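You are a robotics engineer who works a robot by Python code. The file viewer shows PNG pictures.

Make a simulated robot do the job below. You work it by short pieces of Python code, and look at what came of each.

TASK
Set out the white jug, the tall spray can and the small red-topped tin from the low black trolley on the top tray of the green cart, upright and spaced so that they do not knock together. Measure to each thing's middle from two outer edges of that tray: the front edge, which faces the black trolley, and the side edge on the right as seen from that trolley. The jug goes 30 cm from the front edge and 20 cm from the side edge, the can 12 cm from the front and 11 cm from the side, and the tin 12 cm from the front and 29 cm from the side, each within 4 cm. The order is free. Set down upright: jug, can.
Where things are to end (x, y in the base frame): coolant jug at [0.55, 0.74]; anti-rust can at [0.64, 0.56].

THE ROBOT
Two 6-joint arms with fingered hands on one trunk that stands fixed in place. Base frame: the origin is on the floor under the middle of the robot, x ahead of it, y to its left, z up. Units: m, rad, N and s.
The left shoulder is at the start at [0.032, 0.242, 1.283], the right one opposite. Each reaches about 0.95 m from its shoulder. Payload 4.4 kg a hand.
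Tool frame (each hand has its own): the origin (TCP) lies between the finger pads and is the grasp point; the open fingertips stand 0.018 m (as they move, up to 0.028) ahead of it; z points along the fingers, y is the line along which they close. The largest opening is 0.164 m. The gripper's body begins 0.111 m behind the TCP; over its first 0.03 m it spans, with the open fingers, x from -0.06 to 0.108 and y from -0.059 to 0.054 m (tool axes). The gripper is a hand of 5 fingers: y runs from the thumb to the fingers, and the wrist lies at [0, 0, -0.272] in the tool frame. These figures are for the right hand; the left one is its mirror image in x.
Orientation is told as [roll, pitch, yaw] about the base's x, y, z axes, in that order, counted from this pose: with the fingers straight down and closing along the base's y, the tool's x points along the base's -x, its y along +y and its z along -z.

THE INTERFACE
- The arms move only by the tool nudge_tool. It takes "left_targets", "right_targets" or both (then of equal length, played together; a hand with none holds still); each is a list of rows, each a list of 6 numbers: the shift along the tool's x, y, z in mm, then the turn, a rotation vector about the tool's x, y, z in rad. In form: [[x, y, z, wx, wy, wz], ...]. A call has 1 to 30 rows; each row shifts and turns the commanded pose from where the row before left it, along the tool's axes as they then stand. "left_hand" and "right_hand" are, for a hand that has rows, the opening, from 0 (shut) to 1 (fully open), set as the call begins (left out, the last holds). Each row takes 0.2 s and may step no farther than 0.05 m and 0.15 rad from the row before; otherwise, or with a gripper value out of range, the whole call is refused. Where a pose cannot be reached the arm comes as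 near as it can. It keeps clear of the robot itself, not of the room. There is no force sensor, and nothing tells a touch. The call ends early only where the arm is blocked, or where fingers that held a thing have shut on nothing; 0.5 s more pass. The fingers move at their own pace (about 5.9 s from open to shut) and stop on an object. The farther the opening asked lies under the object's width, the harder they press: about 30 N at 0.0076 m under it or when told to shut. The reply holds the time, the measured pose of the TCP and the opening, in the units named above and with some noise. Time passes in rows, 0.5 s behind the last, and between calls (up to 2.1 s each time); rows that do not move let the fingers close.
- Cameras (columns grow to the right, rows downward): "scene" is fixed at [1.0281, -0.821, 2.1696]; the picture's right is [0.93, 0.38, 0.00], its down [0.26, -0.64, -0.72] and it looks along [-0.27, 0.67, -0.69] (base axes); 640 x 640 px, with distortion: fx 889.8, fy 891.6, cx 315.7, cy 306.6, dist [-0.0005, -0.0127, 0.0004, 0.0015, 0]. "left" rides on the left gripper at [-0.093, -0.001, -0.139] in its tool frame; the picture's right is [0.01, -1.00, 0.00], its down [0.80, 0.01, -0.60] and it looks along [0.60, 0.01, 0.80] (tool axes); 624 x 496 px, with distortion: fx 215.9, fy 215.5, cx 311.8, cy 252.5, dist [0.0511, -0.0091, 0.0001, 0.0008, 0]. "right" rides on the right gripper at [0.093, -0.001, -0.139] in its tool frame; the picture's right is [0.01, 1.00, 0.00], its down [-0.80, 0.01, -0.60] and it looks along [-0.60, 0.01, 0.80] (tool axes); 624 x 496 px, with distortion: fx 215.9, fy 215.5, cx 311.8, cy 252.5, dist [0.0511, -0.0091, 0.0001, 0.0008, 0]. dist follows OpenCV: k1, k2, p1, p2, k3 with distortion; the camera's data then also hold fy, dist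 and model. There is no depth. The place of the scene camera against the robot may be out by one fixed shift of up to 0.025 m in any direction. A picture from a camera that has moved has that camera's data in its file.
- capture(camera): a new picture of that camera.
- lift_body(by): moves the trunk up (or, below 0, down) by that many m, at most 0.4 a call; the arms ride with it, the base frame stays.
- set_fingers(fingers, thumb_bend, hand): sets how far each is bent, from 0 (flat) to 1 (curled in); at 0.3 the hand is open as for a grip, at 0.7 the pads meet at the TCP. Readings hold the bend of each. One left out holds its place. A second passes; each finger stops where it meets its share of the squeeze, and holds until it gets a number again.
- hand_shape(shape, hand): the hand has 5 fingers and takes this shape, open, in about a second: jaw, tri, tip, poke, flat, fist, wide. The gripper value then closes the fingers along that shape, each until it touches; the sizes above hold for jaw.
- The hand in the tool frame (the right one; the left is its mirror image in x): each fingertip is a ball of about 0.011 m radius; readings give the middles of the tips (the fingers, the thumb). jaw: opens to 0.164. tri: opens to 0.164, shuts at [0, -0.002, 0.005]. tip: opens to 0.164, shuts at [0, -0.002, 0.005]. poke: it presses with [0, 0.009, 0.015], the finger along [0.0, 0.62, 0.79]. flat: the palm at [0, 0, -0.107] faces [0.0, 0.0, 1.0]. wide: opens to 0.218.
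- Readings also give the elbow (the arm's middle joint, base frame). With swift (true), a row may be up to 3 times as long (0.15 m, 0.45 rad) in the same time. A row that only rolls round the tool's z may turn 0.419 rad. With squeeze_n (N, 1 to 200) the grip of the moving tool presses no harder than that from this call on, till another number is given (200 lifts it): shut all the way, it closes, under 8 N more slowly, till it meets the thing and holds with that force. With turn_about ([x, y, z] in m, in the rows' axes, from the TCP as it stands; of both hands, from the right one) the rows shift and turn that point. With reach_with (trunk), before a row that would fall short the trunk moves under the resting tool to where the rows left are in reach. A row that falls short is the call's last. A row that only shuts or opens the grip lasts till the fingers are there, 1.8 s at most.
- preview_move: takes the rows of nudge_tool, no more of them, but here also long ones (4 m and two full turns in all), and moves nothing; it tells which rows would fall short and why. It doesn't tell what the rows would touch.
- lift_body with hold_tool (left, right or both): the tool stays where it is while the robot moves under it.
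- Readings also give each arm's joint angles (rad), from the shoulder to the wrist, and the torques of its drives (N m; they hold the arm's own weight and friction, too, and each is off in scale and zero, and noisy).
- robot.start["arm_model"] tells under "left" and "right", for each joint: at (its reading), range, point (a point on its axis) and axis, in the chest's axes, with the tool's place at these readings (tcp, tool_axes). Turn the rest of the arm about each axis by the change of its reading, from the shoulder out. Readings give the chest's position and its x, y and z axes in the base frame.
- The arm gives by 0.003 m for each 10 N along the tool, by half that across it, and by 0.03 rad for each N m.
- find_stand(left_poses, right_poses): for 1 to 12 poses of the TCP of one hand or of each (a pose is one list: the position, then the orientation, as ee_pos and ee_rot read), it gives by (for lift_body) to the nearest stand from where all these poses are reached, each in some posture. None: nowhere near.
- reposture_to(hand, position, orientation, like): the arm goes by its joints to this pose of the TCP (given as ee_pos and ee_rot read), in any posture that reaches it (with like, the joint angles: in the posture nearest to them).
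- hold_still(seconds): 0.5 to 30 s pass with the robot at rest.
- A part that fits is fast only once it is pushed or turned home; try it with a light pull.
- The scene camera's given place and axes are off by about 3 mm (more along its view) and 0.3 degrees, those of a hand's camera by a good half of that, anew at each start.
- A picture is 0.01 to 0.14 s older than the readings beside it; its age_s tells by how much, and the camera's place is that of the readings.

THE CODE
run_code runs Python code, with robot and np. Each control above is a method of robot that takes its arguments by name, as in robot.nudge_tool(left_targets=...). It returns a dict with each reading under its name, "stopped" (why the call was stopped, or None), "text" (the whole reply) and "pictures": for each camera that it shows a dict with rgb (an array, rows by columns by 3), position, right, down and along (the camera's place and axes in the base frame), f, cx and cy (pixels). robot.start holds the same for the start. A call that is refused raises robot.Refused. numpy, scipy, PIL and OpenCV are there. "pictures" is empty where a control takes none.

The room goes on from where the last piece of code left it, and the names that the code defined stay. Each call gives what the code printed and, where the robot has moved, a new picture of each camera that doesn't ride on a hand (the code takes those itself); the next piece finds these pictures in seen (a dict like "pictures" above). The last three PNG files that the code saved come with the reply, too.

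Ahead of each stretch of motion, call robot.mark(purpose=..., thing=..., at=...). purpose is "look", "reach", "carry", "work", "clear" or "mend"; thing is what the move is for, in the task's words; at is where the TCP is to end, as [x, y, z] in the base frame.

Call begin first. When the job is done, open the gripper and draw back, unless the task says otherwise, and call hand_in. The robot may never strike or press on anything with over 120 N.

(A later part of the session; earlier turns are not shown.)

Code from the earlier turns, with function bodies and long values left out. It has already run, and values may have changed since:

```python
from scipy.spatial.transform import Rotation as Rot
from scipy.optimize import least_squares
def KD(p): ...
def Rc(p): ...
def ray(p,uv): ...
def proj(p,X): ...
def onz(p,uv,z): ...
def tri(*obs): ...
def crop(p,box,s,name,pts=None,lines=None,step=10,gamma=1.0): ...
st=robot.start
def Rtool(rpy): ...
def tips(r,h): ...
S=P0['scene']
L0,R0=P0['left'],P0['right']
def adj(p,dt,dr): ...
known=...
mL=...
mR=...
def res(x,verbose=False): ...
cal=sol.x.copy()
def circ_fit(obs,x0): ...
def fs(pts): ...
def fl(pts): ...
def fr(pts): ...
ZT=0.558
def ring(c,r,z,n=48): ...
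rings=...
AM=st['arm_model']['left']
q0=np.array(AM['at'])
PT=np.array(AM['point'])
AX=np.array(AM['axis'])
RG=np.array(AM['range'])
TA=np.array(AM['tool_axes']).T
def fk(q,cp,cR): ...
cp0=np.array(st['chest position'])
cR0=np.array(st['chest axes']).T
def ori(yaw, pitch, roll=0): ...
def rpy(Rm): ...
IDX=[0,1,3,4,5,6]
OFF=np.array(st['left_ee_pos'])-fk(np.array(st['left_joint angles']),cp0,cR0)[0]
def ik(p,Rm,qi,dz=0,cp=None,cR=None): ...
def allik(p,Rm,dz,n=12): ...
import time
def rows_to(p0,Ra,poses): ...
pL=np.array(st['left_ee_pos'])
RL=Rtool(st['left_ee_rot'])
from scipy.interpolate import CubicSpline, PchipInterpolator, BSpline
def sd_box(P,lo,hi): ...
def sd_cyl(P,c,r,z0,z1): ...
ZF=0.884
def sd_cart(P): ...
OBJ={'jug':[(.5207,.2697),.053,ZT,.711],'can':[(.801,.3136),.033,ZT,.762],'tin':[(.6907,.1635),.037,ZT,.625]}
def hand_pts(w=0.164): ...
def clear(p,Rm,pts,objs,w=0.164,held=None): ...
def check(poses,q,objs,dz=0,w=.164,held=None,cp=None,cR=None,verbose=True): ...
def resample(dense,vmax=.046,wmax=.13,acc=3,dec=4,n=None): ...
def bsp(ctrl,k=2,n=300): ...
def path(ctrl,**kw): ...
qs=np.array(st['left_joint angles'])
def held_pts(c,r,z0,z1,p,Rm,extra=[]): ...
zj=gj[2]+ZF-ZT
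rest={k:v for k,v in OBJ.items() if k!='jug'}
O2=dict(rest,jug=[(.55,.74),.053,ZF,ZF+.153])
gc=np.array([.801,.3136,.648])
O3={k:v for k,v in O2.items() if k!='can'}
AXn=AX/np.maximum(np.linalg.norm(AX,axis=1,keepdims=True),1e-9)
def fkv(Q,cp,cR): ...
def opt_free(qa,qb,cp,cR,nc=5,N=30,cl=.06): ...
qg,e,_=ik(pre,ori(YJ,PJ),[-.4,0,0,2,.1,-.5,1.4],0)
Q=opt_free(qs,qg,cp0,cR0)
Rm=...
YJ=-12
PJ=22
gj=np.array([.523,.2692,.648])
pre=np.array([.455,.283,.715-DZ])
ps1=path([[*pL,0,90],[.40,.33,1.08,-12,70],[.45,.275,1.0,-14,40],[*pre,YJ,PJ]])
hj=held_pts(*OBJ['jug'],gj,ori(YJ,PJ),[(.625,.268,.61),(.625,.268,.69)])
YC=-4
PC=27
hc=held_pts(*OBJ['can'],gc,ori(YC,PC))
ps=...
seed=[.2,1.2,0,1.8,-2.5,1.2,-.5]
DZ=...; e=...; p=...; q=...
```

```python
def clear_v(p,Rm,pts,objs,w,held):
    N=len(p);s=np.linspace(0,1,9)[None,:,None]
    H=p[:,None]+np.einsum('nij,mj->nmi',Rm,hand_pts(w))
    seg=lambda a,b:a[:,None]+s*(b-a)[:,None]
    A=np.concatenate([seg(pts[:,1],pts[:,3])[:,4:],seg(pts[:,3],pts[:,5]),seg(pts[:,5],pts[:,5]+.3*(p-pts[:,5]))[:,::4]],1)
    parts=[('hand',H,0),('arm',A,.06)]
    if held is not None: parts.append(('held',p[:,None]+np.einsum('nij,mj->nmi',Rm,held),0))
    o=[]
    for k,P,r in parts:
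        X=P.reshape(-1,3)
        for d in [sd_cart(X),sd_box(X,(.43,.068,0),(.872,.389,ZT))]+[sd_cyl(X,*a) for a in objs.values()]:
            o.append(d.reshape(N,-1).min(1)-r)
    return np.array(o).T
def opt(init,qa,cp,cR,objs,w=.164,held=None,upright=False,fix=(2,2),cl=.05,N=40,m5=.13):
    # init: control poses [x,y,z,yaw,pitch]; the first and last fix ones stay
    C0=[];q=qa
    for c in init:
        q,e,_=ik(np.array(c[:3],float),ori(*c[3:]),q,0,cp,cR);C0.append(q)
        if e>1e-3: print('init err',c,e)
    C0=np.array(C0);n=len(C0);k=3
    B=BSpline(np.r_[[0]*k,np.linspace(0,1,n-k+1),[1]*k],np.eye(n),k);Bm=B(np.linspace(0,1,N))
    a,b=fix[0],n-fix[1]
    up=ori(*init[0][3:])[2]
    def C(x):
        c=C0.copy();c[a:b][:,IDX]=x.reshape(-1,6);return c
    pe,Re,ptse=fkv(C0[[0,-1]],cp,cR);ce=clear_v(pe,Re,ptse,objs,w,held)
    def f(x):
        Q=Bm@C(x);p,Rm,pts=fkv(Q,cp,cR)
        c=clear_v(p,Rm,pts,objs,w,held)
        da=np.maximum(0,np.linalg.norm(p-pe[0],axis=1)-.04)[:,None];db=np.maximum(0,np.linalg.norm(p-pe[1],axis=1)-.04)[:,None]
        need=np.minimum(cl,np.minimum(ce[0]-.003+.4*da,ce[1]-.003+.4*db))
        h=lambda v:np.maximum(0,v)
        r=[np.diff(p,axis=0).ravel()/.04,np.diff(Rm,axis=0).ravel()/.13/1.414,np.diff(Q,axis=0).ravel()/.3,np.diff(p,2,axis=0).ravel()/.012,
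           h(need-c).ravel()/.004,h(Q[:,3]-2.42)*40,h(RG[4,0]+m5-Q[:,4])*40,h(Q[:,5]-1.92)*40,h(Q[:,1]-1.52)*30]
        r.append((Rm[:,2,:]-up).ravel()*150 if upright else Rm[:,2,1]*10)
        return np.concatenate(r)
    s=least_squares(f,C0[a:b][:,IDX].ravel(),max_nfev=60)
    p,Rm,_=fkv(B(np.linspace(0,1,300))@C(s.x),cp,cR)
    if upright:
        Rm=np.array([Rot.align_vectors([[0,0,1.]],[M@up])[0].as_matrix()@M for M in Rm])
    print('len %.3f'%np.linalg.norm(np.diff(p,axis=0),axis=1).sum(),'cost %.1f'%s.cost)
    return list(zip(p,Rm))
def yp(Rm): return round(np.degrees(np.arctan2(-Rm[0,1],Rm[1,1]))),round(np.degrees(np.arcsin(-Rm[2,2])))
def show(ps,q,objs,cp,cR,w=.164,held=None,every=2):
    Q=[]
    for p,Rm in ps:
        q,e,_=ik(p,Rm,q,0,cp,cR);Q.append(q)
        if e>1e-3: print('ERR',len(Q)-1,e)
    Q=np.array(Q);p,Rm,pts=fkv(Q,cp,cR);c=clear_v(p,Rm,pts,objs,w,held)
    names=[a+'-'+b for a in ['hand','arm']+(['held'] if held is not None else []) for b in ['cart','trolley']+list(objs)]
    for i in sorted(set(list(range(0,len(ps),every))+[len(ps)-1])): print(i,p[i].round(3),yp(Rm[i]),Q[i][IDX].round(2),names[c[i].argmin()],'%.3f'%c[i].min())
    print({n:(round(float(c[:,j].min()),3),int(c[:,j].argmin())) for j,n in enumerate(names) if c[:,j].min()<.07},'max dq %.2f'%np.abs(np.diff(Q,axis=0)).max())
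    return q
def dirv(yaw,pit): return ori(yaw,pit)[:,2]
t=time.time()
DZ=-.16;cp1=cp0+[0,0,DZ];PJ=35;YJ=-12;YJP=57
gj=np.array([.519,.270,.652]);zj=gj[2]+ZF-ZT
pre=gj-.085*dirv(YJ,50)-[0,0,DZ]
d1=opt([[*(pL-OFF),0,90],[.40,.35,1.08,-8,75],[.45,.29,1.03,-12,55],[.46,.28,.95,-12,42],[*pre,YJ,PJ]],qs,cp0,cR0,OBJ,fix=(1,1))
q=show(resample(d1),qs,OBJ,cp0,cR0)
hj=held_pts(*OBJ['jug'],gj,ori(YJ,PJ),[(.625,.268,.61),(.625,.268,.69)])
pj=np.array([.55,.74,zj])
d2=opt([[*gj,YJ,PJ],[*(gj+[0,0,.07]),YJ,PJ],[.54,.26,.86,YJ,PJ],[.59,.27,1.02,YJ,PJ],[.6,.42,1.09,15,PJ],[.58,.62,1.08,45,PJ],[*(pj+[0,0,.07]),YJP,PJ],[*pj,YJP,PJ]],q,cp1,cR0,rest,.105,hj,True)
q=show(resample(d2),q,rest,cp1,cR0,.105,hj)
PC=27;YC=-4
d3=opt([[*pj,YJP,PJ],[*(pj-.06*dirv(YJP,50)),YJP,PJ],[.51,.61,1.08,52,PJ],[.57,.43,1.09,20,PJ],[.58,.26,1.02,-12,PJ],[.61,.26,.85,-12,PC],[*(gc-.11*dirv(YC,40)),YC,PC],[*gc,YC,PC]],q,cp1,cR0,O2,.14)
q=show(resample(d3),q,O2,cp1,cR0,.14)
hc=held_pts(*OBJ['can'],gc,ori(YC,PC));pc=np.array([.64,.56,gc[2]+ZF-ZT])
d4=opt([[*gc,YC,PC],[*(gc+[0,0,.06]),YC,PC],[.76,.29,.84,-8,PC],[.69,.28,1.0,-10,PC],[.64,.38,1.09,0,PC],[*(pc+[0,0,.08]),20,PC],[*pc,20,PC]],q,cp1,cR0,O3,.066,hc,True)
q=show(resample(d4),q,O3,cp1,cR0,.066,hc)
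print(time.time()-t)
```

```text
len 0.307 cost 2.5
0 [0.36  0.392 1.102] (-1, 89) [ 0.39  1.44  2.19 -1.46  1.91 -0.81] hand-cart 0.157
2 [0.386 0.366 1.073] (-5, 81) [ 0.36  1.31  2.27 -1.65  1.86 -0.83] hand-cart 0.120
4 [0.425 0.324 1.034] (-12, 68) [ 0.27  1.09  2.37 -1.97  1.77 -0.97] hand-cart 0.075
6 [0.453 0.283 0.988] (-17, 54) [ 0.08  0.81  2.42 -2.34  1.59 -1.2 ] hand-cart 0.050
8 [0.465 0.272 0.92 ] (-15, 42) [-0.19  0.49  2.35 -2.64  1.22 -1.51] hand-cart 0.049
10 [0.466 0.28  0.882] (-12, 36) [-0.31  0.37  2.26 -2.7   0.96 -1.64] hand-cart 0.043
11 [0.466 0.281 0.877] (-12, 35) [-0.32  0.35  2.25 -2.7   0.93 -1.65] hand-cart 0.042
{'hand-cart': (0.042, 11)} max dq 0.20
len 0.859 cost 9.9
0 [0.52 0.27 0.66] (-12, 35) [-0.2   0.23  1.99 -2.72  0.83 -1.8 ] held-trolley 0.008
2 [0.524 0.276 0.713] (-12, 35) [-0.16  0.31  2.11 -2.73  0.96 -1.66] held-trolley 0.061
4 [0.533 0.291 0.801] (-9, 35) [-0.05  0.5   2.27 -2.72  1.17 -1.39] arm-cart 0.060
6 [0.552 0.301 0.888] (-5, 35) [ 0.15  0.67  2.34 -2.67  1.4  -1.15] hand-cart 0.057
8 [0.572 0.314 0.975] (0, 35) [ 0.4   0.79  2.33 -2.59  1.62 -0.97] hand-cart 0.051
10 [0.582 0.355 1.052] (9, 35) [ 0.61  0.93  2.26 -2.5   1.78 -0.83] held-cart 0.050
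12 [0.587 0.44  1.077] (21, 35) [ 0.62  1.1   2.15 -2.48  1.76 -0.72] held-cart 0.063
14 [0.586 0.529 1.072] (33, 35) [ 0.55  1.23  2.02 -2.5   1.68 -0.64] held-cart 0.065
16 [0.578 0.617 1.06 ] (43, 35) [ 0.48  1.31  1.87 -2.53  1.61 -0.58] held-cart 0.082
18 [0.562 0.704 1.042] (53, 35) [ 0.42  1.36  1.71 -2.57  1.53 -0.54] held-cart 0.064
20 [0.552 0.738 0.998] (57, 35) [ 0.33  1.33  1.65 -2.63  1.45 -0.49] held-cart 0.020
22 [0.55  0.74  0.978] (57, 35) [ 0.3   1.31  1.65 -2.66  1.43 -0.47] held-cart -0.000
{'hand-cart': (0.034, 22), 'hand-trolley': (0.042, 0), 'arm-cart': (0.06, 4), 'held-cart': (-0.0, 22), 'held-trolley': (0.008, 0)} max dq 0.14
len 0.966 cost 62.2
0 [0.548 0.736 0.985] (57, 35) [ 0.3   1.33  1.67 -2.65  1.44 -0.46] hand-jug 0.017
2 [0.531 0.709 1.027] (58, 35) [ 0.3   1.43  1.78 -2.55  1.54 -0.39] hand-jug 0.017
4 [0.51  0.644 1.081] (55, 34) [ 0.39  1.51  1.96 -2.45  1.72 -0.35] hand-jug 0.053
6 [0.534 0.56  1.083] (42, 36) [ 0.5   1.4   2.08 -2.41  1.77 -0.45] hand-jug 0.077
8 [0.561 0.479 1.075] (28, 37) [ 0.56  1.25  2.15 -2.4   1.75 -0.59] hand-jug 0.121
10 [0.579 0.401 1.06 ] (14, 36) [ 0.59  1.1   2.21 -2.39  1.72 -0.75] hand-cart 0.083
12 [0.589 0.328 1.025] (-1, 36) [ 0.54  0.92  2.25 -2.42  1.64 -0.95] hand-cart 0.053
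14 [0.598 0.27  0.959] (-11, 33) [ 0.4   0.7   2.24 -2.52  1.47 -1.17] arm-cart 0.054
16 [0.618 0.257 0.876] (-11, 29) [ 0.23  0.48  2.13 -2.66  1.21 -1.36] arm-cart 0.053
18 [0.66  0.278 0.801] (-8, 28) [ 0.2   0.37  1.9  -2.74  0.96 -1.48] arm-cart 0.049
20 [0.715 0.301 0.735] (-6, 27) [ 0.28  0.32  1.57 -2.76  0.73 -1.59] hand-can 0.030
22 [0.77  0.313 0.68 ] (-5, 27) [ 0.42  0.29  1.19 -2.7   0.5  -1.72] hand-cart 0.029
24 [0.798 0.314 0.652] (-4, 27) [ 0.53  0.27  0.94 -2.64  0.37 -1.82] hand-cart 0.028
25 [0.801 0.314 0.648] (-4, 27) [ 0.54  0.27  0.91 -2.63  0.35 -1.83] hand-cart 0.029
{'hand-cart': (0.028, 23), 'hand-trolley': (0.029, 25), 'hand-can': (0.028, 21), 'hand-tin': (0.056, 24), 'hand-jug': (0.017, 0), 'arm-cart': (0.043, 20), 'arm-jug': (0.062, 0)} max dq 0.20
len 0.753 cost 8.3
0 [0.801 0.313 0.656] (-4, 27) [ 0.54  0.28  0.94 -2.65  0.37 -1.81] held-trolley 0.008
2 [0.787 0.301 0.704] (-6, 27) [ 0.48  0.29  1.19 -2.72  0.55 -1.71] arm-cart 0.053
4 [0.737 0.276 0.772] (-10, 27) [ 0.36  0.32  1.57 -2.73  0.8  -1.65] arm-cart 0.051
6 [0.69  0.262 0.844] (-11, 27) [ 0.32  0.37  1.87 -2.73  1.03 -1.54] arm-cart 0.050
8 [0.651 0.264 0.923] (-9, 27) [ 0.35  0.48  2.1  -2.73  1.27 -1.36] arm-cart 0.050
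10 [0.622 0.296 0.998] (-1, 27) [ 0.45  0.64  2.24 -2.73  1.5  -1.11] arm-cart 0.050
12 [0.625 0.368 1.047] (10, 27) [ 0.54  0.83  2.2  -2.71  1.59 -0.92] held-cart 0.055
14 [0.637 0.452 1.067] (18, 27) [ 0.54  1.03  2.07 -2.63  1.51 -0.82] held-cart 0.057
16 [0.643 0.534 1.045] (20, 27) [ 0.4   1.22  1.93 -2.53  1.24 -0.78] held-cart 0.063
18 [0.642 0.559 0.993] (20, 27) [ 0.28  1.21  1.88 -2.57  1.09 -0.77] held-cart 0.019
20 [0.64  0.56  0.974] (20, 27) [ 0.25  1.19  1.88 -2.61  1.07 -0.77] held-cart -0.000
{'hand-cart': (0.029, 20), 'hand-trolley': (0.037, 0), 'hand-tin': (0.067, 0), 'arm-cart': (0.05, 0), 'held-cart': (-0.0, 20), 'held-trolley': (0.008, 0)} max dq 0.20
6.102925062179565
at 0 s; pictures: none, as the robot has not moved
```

```python
last=st
def state(r):
    return np.array(r['left_ee_pos']),Rtool(r['left_ee_rot']),np.array(r['left_joint angles']),np.array(r['chest position']),np.array(r['chest axes']).T
def rep(r):
    global last
    last=r
    p,Rm,q,cp,cR=state(r)
    print('t',r['t'],'stopped',r['stopped'],'pos',p,'rpy',np.degrees(r['left_ee_rot']).round(1),'w',r['left_grip_width'],'\n q',q,'chest',cp,cR[:,0],'fk off',(p-fk(q,cp,cR)[0]).round(4),'\n tq',r['left_joint torques'],'right',r['right_ee_pos'])
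cmd=[pL.copy(),RL.copy()]
def go(ps,dry=False,**kw):
    rows=rows_to(cmd[0],cmd[1],ps)
    a=np.array(rows);print(len(rows),'rows; max step',np.linalg.norm(a[:,:3],axis=1).max().round(1),np.linalg.norm(a[:,3:],axis=1).max().round(3))
    pv=robot.preview_move(left_targets=rows)['text'];print(pv)
    if dry or 'would fall short' in pv: return None
    r=robot.nudge_tool(left_targets=rows,**kw)
    cmd[0],cmd[1]=np.array(ps[-1][0]),np.array(ps[-1][1])
    rep(r);print(' err',(np.array(r['left_ee_pos'])-cmd[0]).round(4),Rot.from_matrix(Rtool(r['left_ee_rot'])@cmd[1].T).as_rotvec().round(4))
    return r
def blend(dense):
    # start a planned path exactly at the commanded pose
    n=len(dense);dp=cmd[0]-dense[0][0];dr=Rot.from_matrix(cmd[1]@dense[0][1].T).as_rotvec()
    return [(p+dp*max(0,1-3*i/n),Rot.from_rotvec(dr*max(0,1-3*i/n)).as_matrix()@M) for i,(p,M) in enumerate(dense)]
robot.mark(purpose='reach',thing='white jug',at=[.519,.27,.648])
r=go(resample(blend(d1)))
if r: print(r['text'])
def snap(name,cam='left',s=2,rings=None):
    p=robot.capture(camera=cam)['pictures'][cam]
    if cam=='scene': p=adj(p,cal[:3],cal[3:6])
    h,w=p['rgb'].shape[:2]
    crop(p,(0,0,w,h),s,name,lines=None if rings is None else [proj(p,x) for x in rings],step=50)
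    return p
L1=snap('a.png',rings=rings)
```

```text
12 rows; max step 37.0 0.128
every row is in reach
left fingertips at the last pose, as now bent (base frame): [[0.512, 0.366, 0.91], [0.496, 0.37, 0.886], [0.48, 0.373, 0.863], [0.464, 0.377, 0.84], [0.446, 0.186, 0.876]]
t 3.5 stopped None pos [0.4636 0.2817 0.8789] rpy [  0.1 -54.9 -12.2] w 0.164 
 q [-0.34   0.368  0.     2.274 -2.7    0.929 -1.641] chest [0.0096 0.0013 1.2802] [ 0.9998  0.     -0.0181] fk off [ 0.0064  0.0007 -0.0044] 
 tq [5.28, 2.9, 1.91, 9.5, -0.17, -1.89, -0.15] right [0.6604, -0.2411, 0.9609]
 err [-0.002   0.0003  0.0018] [ 0.001   0.0018 -0.0027]
t: 3.5
left_ee_pos: [0.4636, 0.2817, 0.8789]
left_ee_rot: [0.001, -0.958, -0.213]
left_grip_width: 0.164
left_shape: jaw
left_bend: [0.3, 0.3]
left_fingertips: [[-0.0431, 0.0925, 0.006], [-0.0137, 0.0934, 0.0061], [0.0146, 0.0931, 0.0059], [0.0425, 0.0934, 0.006], [-0.0001, -0.0965, 0.0016]]
left_joint angles: [-0.34, 0.368, 0.0, 2.274, -2.7, 0.929, -1.641]
left_joint torques: [5.28, 2.9, 1.91, 9.5, -0.17, -1.89, -0.15]
left_elbow: [-0.0772, 0.3683, 0.9604]
right_ee_pos: [0.6604, -0.2411, 0.9609]
right_ee_rot: [-0.002, 0.004, 0.0]
right_grip_width: 0.1637
right_shape: jaw
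right_bend: [0.3, 0.3]
right_fingertips: [[0.0427, 0.093, 0.0071], [0.0137, 0.0929, 0.0069], [-0.0144, 0.0931, 0.0072], [-0.0426, 0.0928, 0.0077], [-0.0004, -0.0958, 0.0036]]
right_joint angles: [0.986, 0.279, 0.0, 1.072, 0.318, -2.016, -1.407]
right_joint torques: [25.84, 12.69, 2.3, 9.27, 0.29, -0.41, -0.57]
right_elbow: [0.3531, -0.281, 1.1229]
left joints allow a turn about the tool's z of: [1.222, -4.538]
trunk travel left (down, up): [-0.533, 0.209]
chest position: [0.0096, 0.0013, 1.2802]
chest axes: [[0.9998, 0.0, -0.0181], [0.0, 1.0, -0.0007], [0.0181, 0.0007, 0.9998]]
at 3 s; pictures: scene, a.png
```

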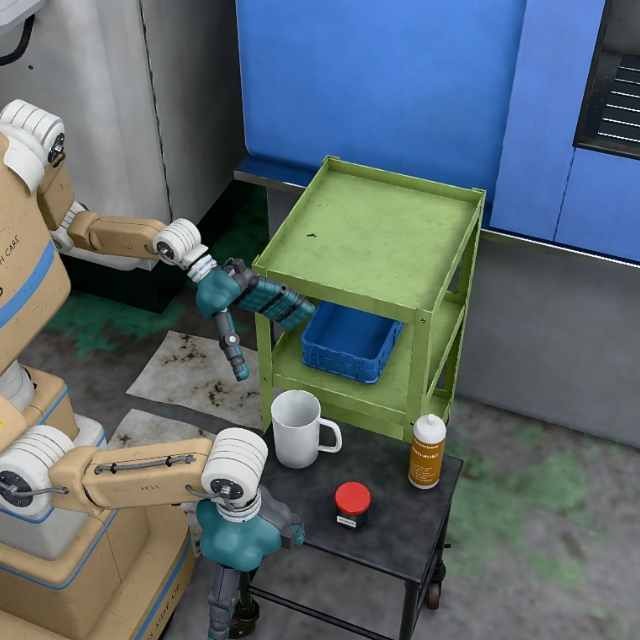

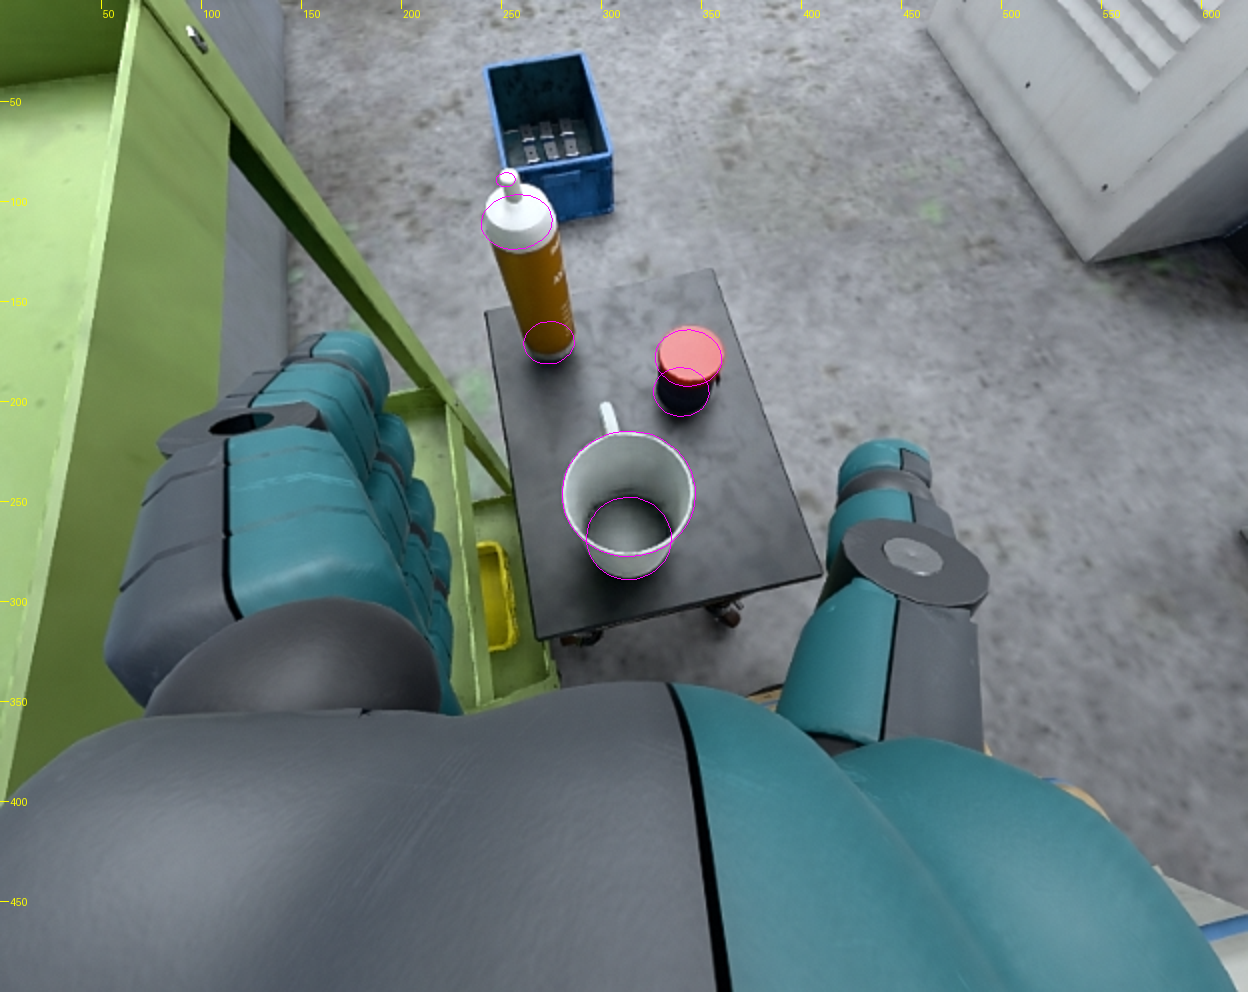

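```python
r=robot.lift_body(by=-0.16);rep(r);print(r['trunk travel left (down, up)'])
cmd[0]=cmd[0]+[0,0,-.16]
print(np.array(r['left_ee_pos'])-cmd[0])
L2=snap('a.png',rings=rings)
```

```text
t 6.0 stopped None pos [0.4637 0.2809 0.7185] rpy [  0.1 -54.9 -12.3] w 0.164 
 q [-0.332  0.387  0.     2.307 -2.714  0.904 -1.611] chest [0.0235 0.0007 1.121 ] [ 0.9972 -0.0001 -0.0746] fk off [ 0.0063  0.0015 -0.0058] 
 tq [4.49, 2.56, 1.74, 9.28, -0.07, -2.09, -0.2] right [0.6597, -0.2433, 0.7757]
[-0.373, 0.369]
[-0.0019 -0.0005  0.0014]
at 6 s; pictures: scene, a.png
```

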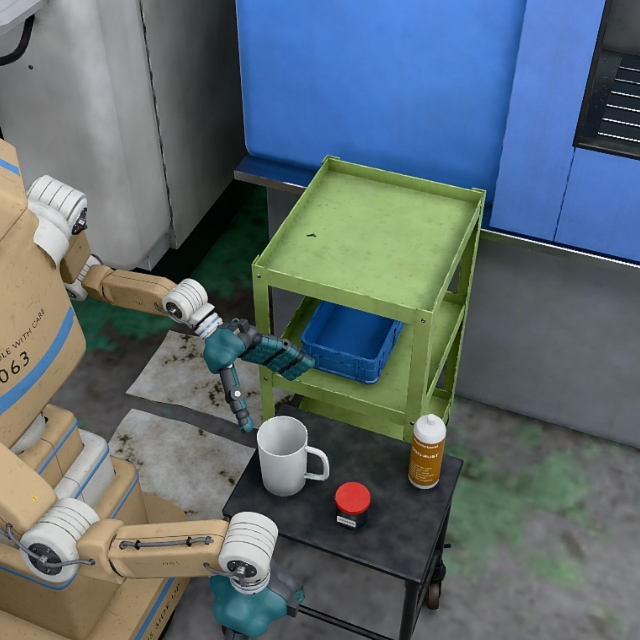

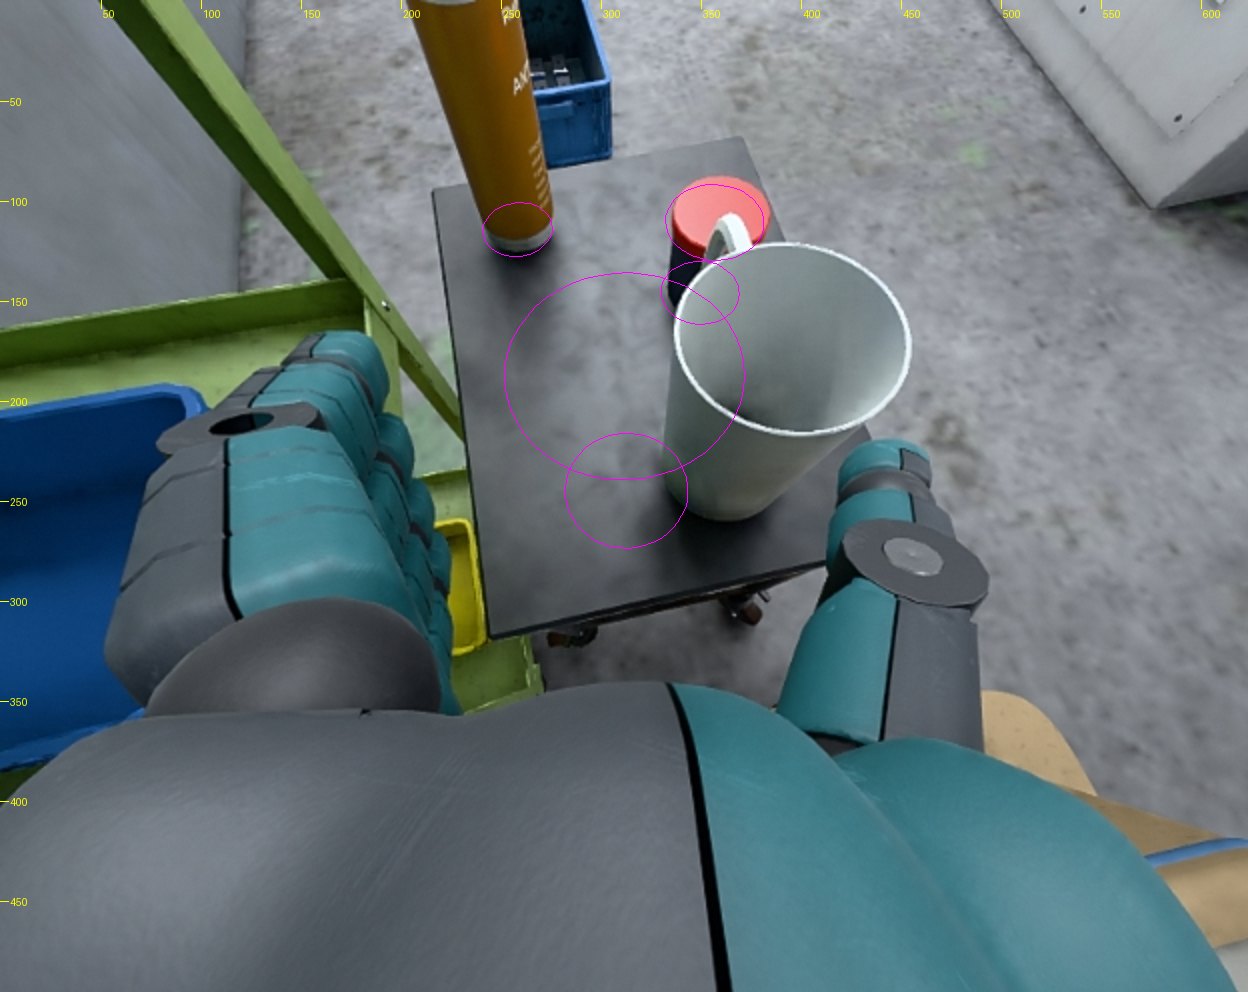

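```python
L3=robot.capture(camera='left')['pictures']['left']
S3=adj(robot.capture(camera='scene')['pictures']['scene'],cal[:3],cal[3:6])
print(L2['position'],L3['position'],L2['along'],L3['along'],L2['age_s'],L3['age_s'])
crop(L3,(200,0,480,330),4,'a.png',lines=[proj(L3,x) for x in rings[2:5]])
crop(S3,(210,370,480,600),4,'b.png',lines=[proj(S3,x) for x in rings[2:]])
crop(L1,(220,70,420,330),5,'c.png',lines=[proj(L1,x) for x in rings])
```

```text
[0.4055 0.2932 0.8753] [0.4055 0.2932 0.8753] [ 0.3035 -0.0568 -0.9511] [ 0.3035 -0.0568 -0.9511] 0.022 0.022
at 6 s; pictures: a.png, b.png, c.png
```

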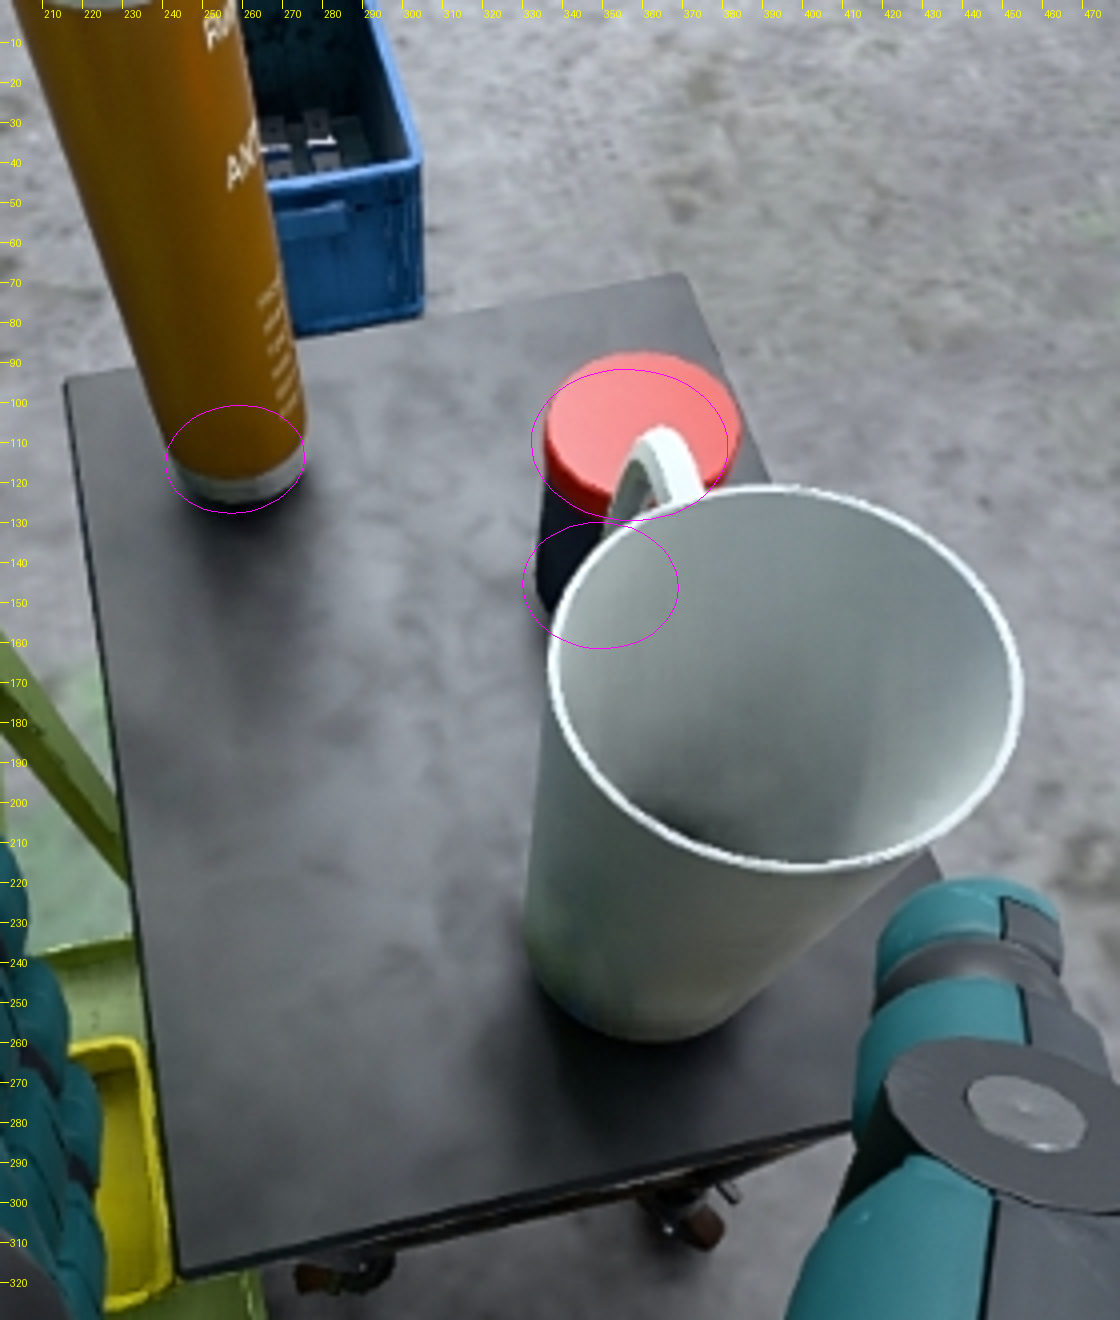

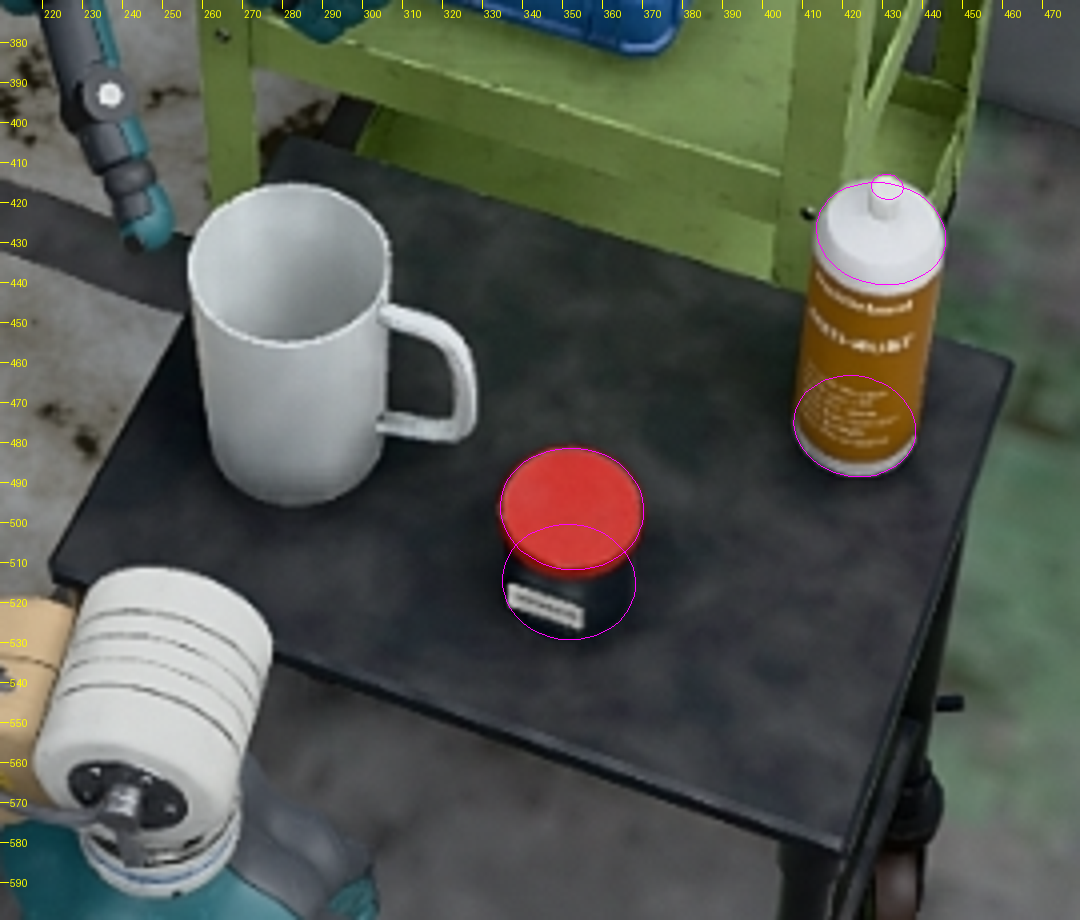

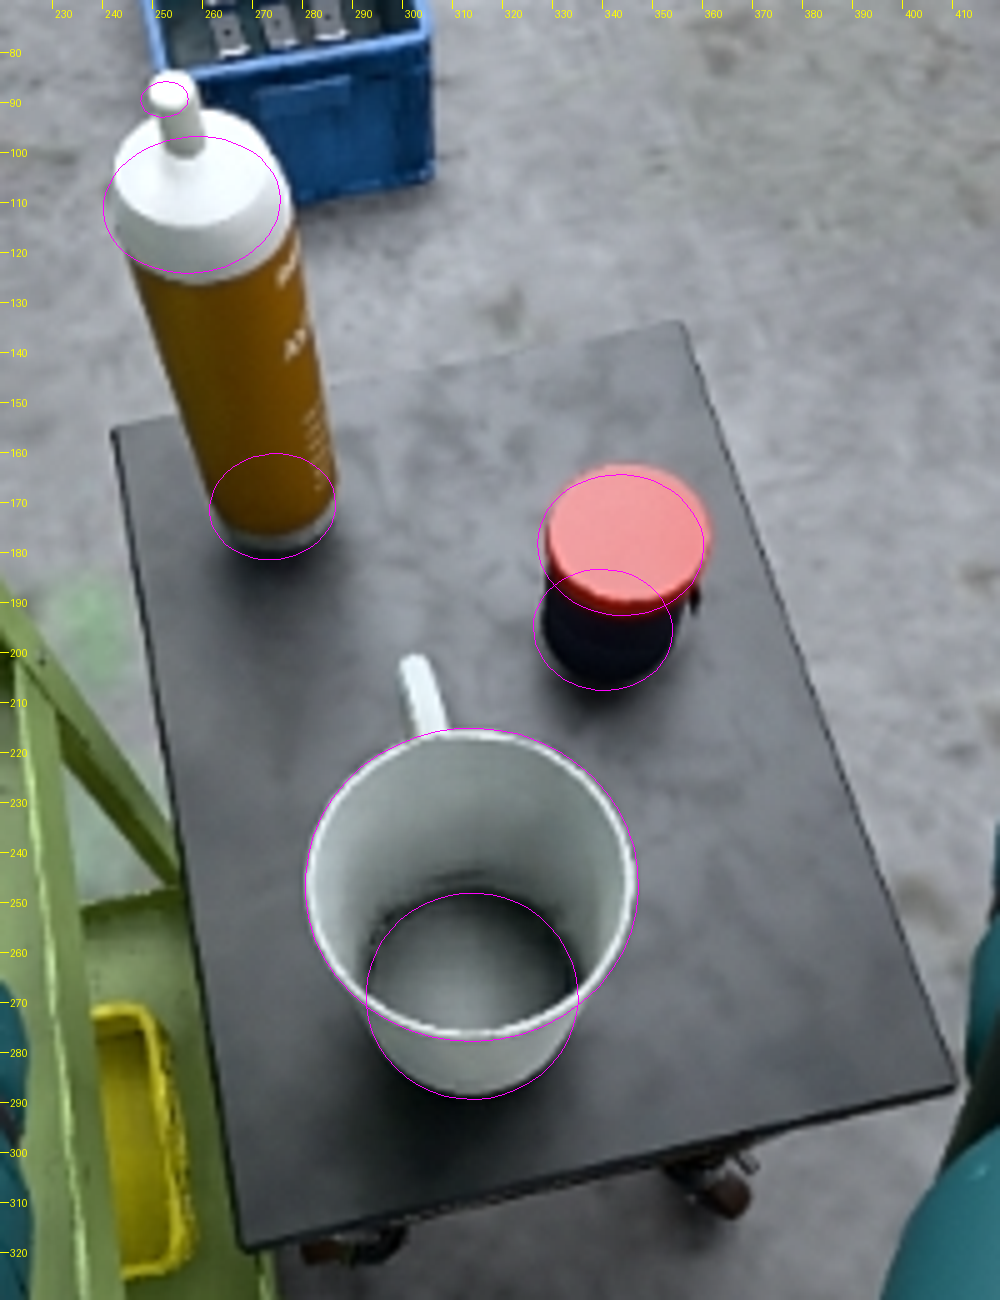

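```python
def px(box,s): return lambda x,y:(box[0]+x/s-.5,box[1]+y/s-.5)
a3=px((200,0),4);s3=px((210,370),4);a1=px((220,70),5);l0=px((250,0),5);full=px((0,0),2)
def adjm(p,dt,dr):
    M=Rc(p).T; return adj(p,M@dt,M@dr)
raw={'S':S,'L0':L0,'L1':L1,'L3':L3,'R0':R0}
T={f'l{i}':{'S':a,'L0':b} for i,(a,b) in enumerate(mL)}
T.update({f'r{i}':{'S':a,'R0':b} for i,(a,b) in enumerate(mR)})
T['r0'].update(L1=a1(629,530),L3=a3(644,422))
T['r1'].update(L3=full(386,305))
T['nl']={'S':s3(287,137),'L0':l0(333,494),'L1':a1(242,1252),'L3':a3(177,1278)}
T['nr']={'S':s3(50,563),'L0':l0(969,475),'L1':a1(959,1085)}
T['fl']={'S':s3(1015,362),'L1':a1(110,428),'L3':a3(63,381)}
T['fr']={'S':s3(843,842),'L1':a1(682,319),'L3':a3(685,272)}
T['noz']={'S':fs([(909,234)])[0],'L1':a1(172,90),'R0':fr([(978,1240)])[0]}
T['boltFR']={'S':(422.9,320.2),'L1':full(197,39)}
def cams(x):
    c={'S':adj(S,x[:3],x[3:6]),'R0':adjm(R0,x[12:15],x[15:18])}
    for i,k in enumerate(['L0','L1','L3']):
        c[k]=adjm(raw[k],x[6:9]+x[18+6*i:21+6*i],x[9:12]+x[21+6*i:24+6*i])
    return c
def res2(x,verbose=False):
    c=cams(x)
    out=[x[:3]/0.015,x[3:6]/0.004,x[6:9]/0.002,x[9:12]/0.003,x[12:15]/0.002,x[15:18]/0.004,x[18:]/np.tile([.0007]*3+[.002]*3,3)]
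    for X,uv in known: out.append((proj(c['S'],X)[0]-uv)/1.5)
    for n,o in T.items():
        X,e=tri(*[(c[k],uv) for k,uv in o.items()])
        out+=[(proj(c[k],X)[0]-uv)/0.6 for k,uv in o.items()]
        if verbose: print(n,X.round(4),np.round(e,4))
    return np.concatenate(out)
sol=least_squares(res2,np.zeros(36),x_scale=0.01);print(sol.x,sol.cost);res2(sol.x,True)
cal=sol.x.copy();C=cams(cal);Sc=C['S']
jr=circ_fit([(Sc,[s3(*u) for u in [(188,262),(288,183),(392,262),(290,347),(217,207),(362,206),(218,322),(362,322)]]),(C['L3'],[a3(*u) for u in [(548,660),(780,484),(1024,690),(810,872),(620,526),(950,548),(950,826),(620,802)]])],[.52,.2,.71,.053]);print('jug',jr)
print('jug before',circ_fit([(Sc,fs([(106,195),(230,99),(355,195),(230,290),(140,130),(320,130),(142,262),(320,260)])),(C['L1'],[a1(*u) for u in [(306,885),(470,728),(638,885),(472,1039)]])],[.52,.27,.71,.053]))
print('tin',circ_fit([(Sc,fs([(425,635),(515,558),(604,635),(515,710),(452,580),(578,580)])),(C['R0'],fr([(550,765),(390,911),(490,718),(330,870),(490,870),(400,760)])),(C['L1'],[a1(*u) for u in [(546,530),(625,462),(712,535),(630,602)]]),(C['L3'],[a3(*u) for u in [(546,420),(640,351),(741,425)]])],[.69,.166,.62,.04]))
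print('handle',onz(C['L3'],a3(662,430),.675),onz(Sc,s3(462,432),.62))
```

```text
[-0.0148 -0.0106 -0.0054 -0.0049  0.0015 -0.0041  0.0002  0.0004 -0.001  -0.0004  0.0001 -0.0017  0.0017  0.0014  0.0003 -0.0017  0.003   0.0013
 -0.0001 -0.      0.0001 -0.0002 -0.0005 -0.0009  0.0001  0.0001 -0.0003 -0.0005  0.0007  0.0004  0.     -0.      0.0001  0.0005 -0.0001 -0.0003] 9.645614063271706
l0 [0.4066 0.615  0.8831] [0.0003 0.0003]
l1 [0.4233 0.6222 0.8811] [0.0001 0.0001]
l2 [0.4062 0.7382 0.8827] [0.0001 0.0001]
l3 [0.3903 0.7286 0.8828] [0.0001 0.0001]
l4 [0.3679 0.4384 0.8956] [0.0001 0.0001]
l5 [0.3674 0.4401 0.5639] [0.0001 0.0001]
l6 [0.3519 0.4406 0.9203] [0.0005 0.0005]
r0 [0.6905 0.1593 0.632 ] [0.0004 0.0014 0.0007 0.0006]
r1 [0.7342 0.4405 0.5624] [0.0007 0.0004 0.0007]
r2 [0.6707 0.1254 0.6001] [0.0004 0.0004]
r3 [0.711  0.1237 0.603 ] [0.0005 0.0005]
r4 [0.7117 0.1212 0.5874] [0.0001 0.0001]
r5 [0.6705 0.1235 0.5842] [0.0005 0.0005]
nl [0.4317 0.3886 0.5552] [0.0005 0.0004 0.0002 0.0005]
nr [0.4327 0.0721 0.5599] [0.0001 0.0004 0.0005]
fl [0.8699 0.39   0.5556] [0.0009 0.0007 0.0003]
fr [0.8667 0.0725 0.5602] [0.0003 0.0005 0.0006]
noz [0.8008 0.3105 0.7651] [0.0002 0.0005 0.0004]
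boltFR [0.7334 0.4395 0.8932] [0.0001 0.0001]
jug (array([0.5223, 0.193 , 0.7117, 0.0522]), np.float64(0.0012368609463263222))
jug before (array([0.5205, 0.2695, 0.7118, 0.0522]), np.float64(0.0010008396502102432))
tin (array([0.6911, 0.1599, 0.632 , 0.0363]), np.float64(0.0014054670798295602))
handle [0.6366 0.1782 0.675 ] [0.6191 0.1898 0.62  ]
at 6 s; pictures: none, as the robot has not moved
```

```python
ZT=.560;ZF=.883
OBJ={'jug':[(.5223,.193),.053,ZT,.712],'can':[(.802,.311),.033,ZT,.765],'tin':[(.691,.160),.037,ZT,.631]}
rest={k:v for k,v in OBJ.items() if k!='jug'}
def chest(r):
    p,Rm,q,cp,cR=state(r); return q,cp+(p-fk(q,cp,cR)[0]),cR
q,cp1,cR1=chest(last)
for y in (-15,-18,-21,-24):
    print(y,ik(np.array([.521,.1935,.65]),ori(y,PJ),q,0,cp1,cR1)[:2])
YJ=-22
gj=np.array([.5205,.1937,.650])
ps=path([[*cmd[0],-12,PJ],[.46,.245,.715,-15,PJ],[.467,.213,.70,-21,PJ],[*(gj-.03*dirv(YJ,40)),YJ,PJ],[*gj,YJ,PJ]],vmax=.032,acc=2,dec=3)
qg=show(ps,q,OBJ,cp1,cR1,every=1)
hj=held_pts(*OBJ['jug'],gj,ori(YJ,PJ),[(.63,.188,.61),(.63,.188,.69)])
pj=np.array([.549,.7385,gj[2]+ZF-ZT])
d2=opt([[*gj,YJ,PJ],[*(gj+[0,0,.07]),YJ,PJ],[.54,.22,.86,YJ,PJ],[.59,.27,1.02,-12,PJ],[.6,.42,1.09,15,PJ],[.58,.62,1.08,45,PJ],[*(pj+[0,0,.07]),YJP,PJ],[*pj,YJP,PJ]],qg,cp1,cR1,rest,.105,hj,True)
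ps2=resample(d2)
show(ps2,qg,rest,cp1,cR1,.105,hj)
go(ps+ps2[1::2],dry=True)
```

```text
-15 (array([-0.1897, -0.0368,  0.    ,  2.0361, -2.8156,  0.8844, -1.9946]), np.float64(1.406400201047851e-10))
-18 (array([-0.1783,  0.0147,  0.    ,  2.0274, -2.7413,  0.8953, -2.0238]), np.float64(4.243074318495721e-12))
-21 (array([-0.1662,  0.0643,  0.    ,  2.0161, -2.6669,  0.9048, -2.0557]), np.float64(7.138542429743311e-10))
-24 (array([-0.1533,  0.1118,  0.    ,  2.0024, -2.5924,  0.9135, -2.0907]), np.float64(1.7017348137378978e-12))
0 [0.465 0.274 0.717] (-13, 35) [-0.32  0.36  2.3  -2.71  0.92 -1.64] hand-jug 0.002
1 [0.463 0.257 0.715] (-14, 35) [-0.32  0.29  2.31 -2.7   0.95 -1.72] hand-jug 0.004
2 [0.463 0.23  0.708] (-18, 35) [-0.31  0.2   2.29 -2.67  0.98 -1.86] hand-jug 0.023
3 [0.476 0.211 0.692] (-21, 35) [-0.27  0.15  2.22 -2.63  0.98 -1.97] hand-jug 0.031
4 [0.495 0.204 0.673] (-22, 35) [-0.23  0.12  2.13 -2.63  0.95 -2.02] hand-jug 0.029
5 [0.509 0.198 0.66 ] (-22, 35) [-0.19  0.1   2.07 -2.64  0.93 -2.05] hand-jug 0.029
6 [0.518 0.195 0.653] (-22, 35) [-0.17  0.08  2.03 -2.64  0.91 -2.06] hand-jug 0.029
7 [0.52  0.194 0.65 ] (-22, 35) [-0.16  0.08  2.01 -2.64  0.91 -2.07] hand-jug 0.029
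{'hand-cart': (0.049, 0), 'hand-trolley': (0.03, 7), 'hand-jug': (0.002, 0), 'arm-jug': (0.055, 7)} max dq 0.14
len 0.887 cost 10.9
0 [0.521 0.194 0.658] (-22, 35) [-0.16  0.09  2.03 -2.65  0.93 -2.05] held-trolley 0.008
2 [0.526 0.205 0.709] (-21, 35) [-0.11  0.17  2.15 -2.67  1.05 -1.9 ] held-tin 0.049
4 [0.54  0.238 0.79 ] (-18, 35) [-0.    0.4   2.29 -2.66  1.19 -1.57] arm-cart 0.078
6 [0.562 0.264 0.871] (-13, 35) [ 0.18  0.63  2.35 -2.61  1.35 -1.26] arm-cart 0.065
8 [0.585 0.287 0.952] (-6, 35) [ 0.4   0.79  2.35 -2.54  1.54 -1.03] arm-cart 0.055
10 [0.599 0.329 1.028] (4, 35) [ 0.6   0.94  2.29 -2.47  1.7  -0.85] held-cart 0.061
12 [0.602 0.405 1.068] (17, 35) [ 0.67  1.11  2.2  -2.43  1.75 -0.71] held-cart 0.058
14 [0.599 0.493 1.074] (28, 35) [ 0.61  1.27  2.09 -2.43  1.69 -0.61] held-cart 0.064
16 [0.591 0.58  1.065] (39, 35) [ 0.5   1.4   1.97 -2.43  1.59 -0.52] held-cart 0.092
18 [0.574 0.665 1.052] (48, 35) [ 0.39  1.5   1.83 -2.43  1.49 -0.44] held-cart 0.079
20 [0.554 0.729 1.015] (56, 35) [ 0.28  1.51  1.72 -2.48  1.41 -0.38] held-cart 0.042
22 [0.549 0.739 0.978] (57, 35) [ 0.23  1.46  1.72 -2.55  1.38 -0.35] held-cart 0.005
23 [0.549 0.738 0.973] (57, 35) [ 0.22  1.45  1.72 -2.56  1.37 -0.34] held-cart -0.000
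{'hand-cart': (0.03, 23), 'hand-trolley': (0.038, 0), 'arm-cart': (0.055, 8), 'held-cart': (-0.0, 23), 'held-trolley': (0.008, 0), 'held-tin': (0.029, 0)} max dq 0.17
20 rows; max step 88.0 0.221
every row is in reach
left fingertips at the last pose, as now bent (base frame): [[0.486, 0.814, 1.006], [0.476, 0.8, 0.983], [0.468, 0.786, 0.96], [0.459, 0.772, 0.936], [0.63, 0.688, 0.973]]
at 6 s; pictures: scene
```

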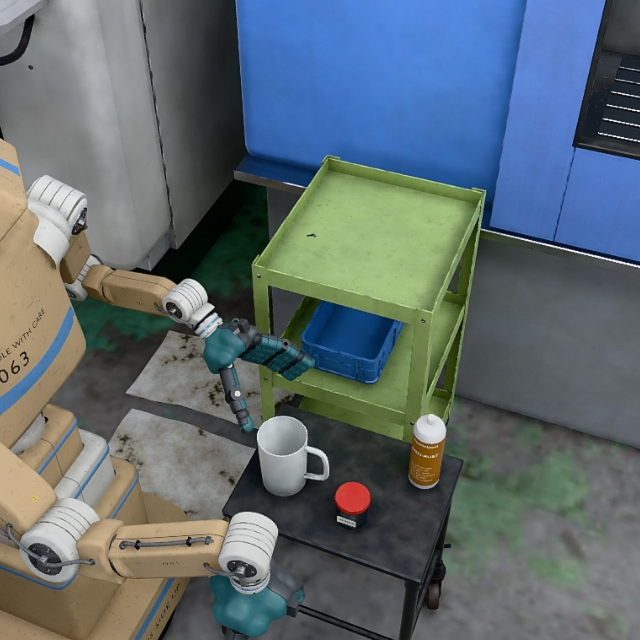

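```python
ps=path([[*cmd[0],-12,PJ],[.456,.248,.716,-15,PJ],[.467,.213,.70,-21,PJ],[*(gj-.03*dirv(YJ,40)),YJ,PJ],[*gj,YJ,PJ]],vmax=.032,acc=2,dec=3)
robot.mark(purpose='reach',thing='white jug',at=[float(v) for v in gj])
r=go(ps)
jring=lambda c,z0:[ring(c,.0525,z0+.152),ring(c,.046,z0)]
L4=snap('a.png',rings=jring(OBJ['jug'][0],ZT))
```

```text
8 rows; max step 28.2 0.064
every row is in reach
left fingertips at the last pose, as now bent (base frame): [[0.581, 0.269, 0.683], [0.565, 0.275, 0.659], [0.551, 0.281, 0.636], [0.535, 0.288, 0.612], [0.485, 0.103, 0.649]]
t 7.9 stopped None pos [0.5186 0.1914 0.6507] rpy [ -0.3 -54.8 -21.5] w 0.164 
 q [-0.169  0.07   0.     2.019 -2.649  0.908 -2.068] chest [0.0253 0.0011 1.1202] [ 0.9971  0.     -0.0755] fk off [ 0.0045  0.0002 -0.0047] 
 tq [7.5, -1.51, 1.82, 10.63, 0.46, -1.69, -0.11] right [0.6586, -0.2425, 0.774]
 err [-0.0019 -0.0023  0.0007] [-0.0021  0.004   0.0031]
at 8 s; pictures: scene, a.png
```

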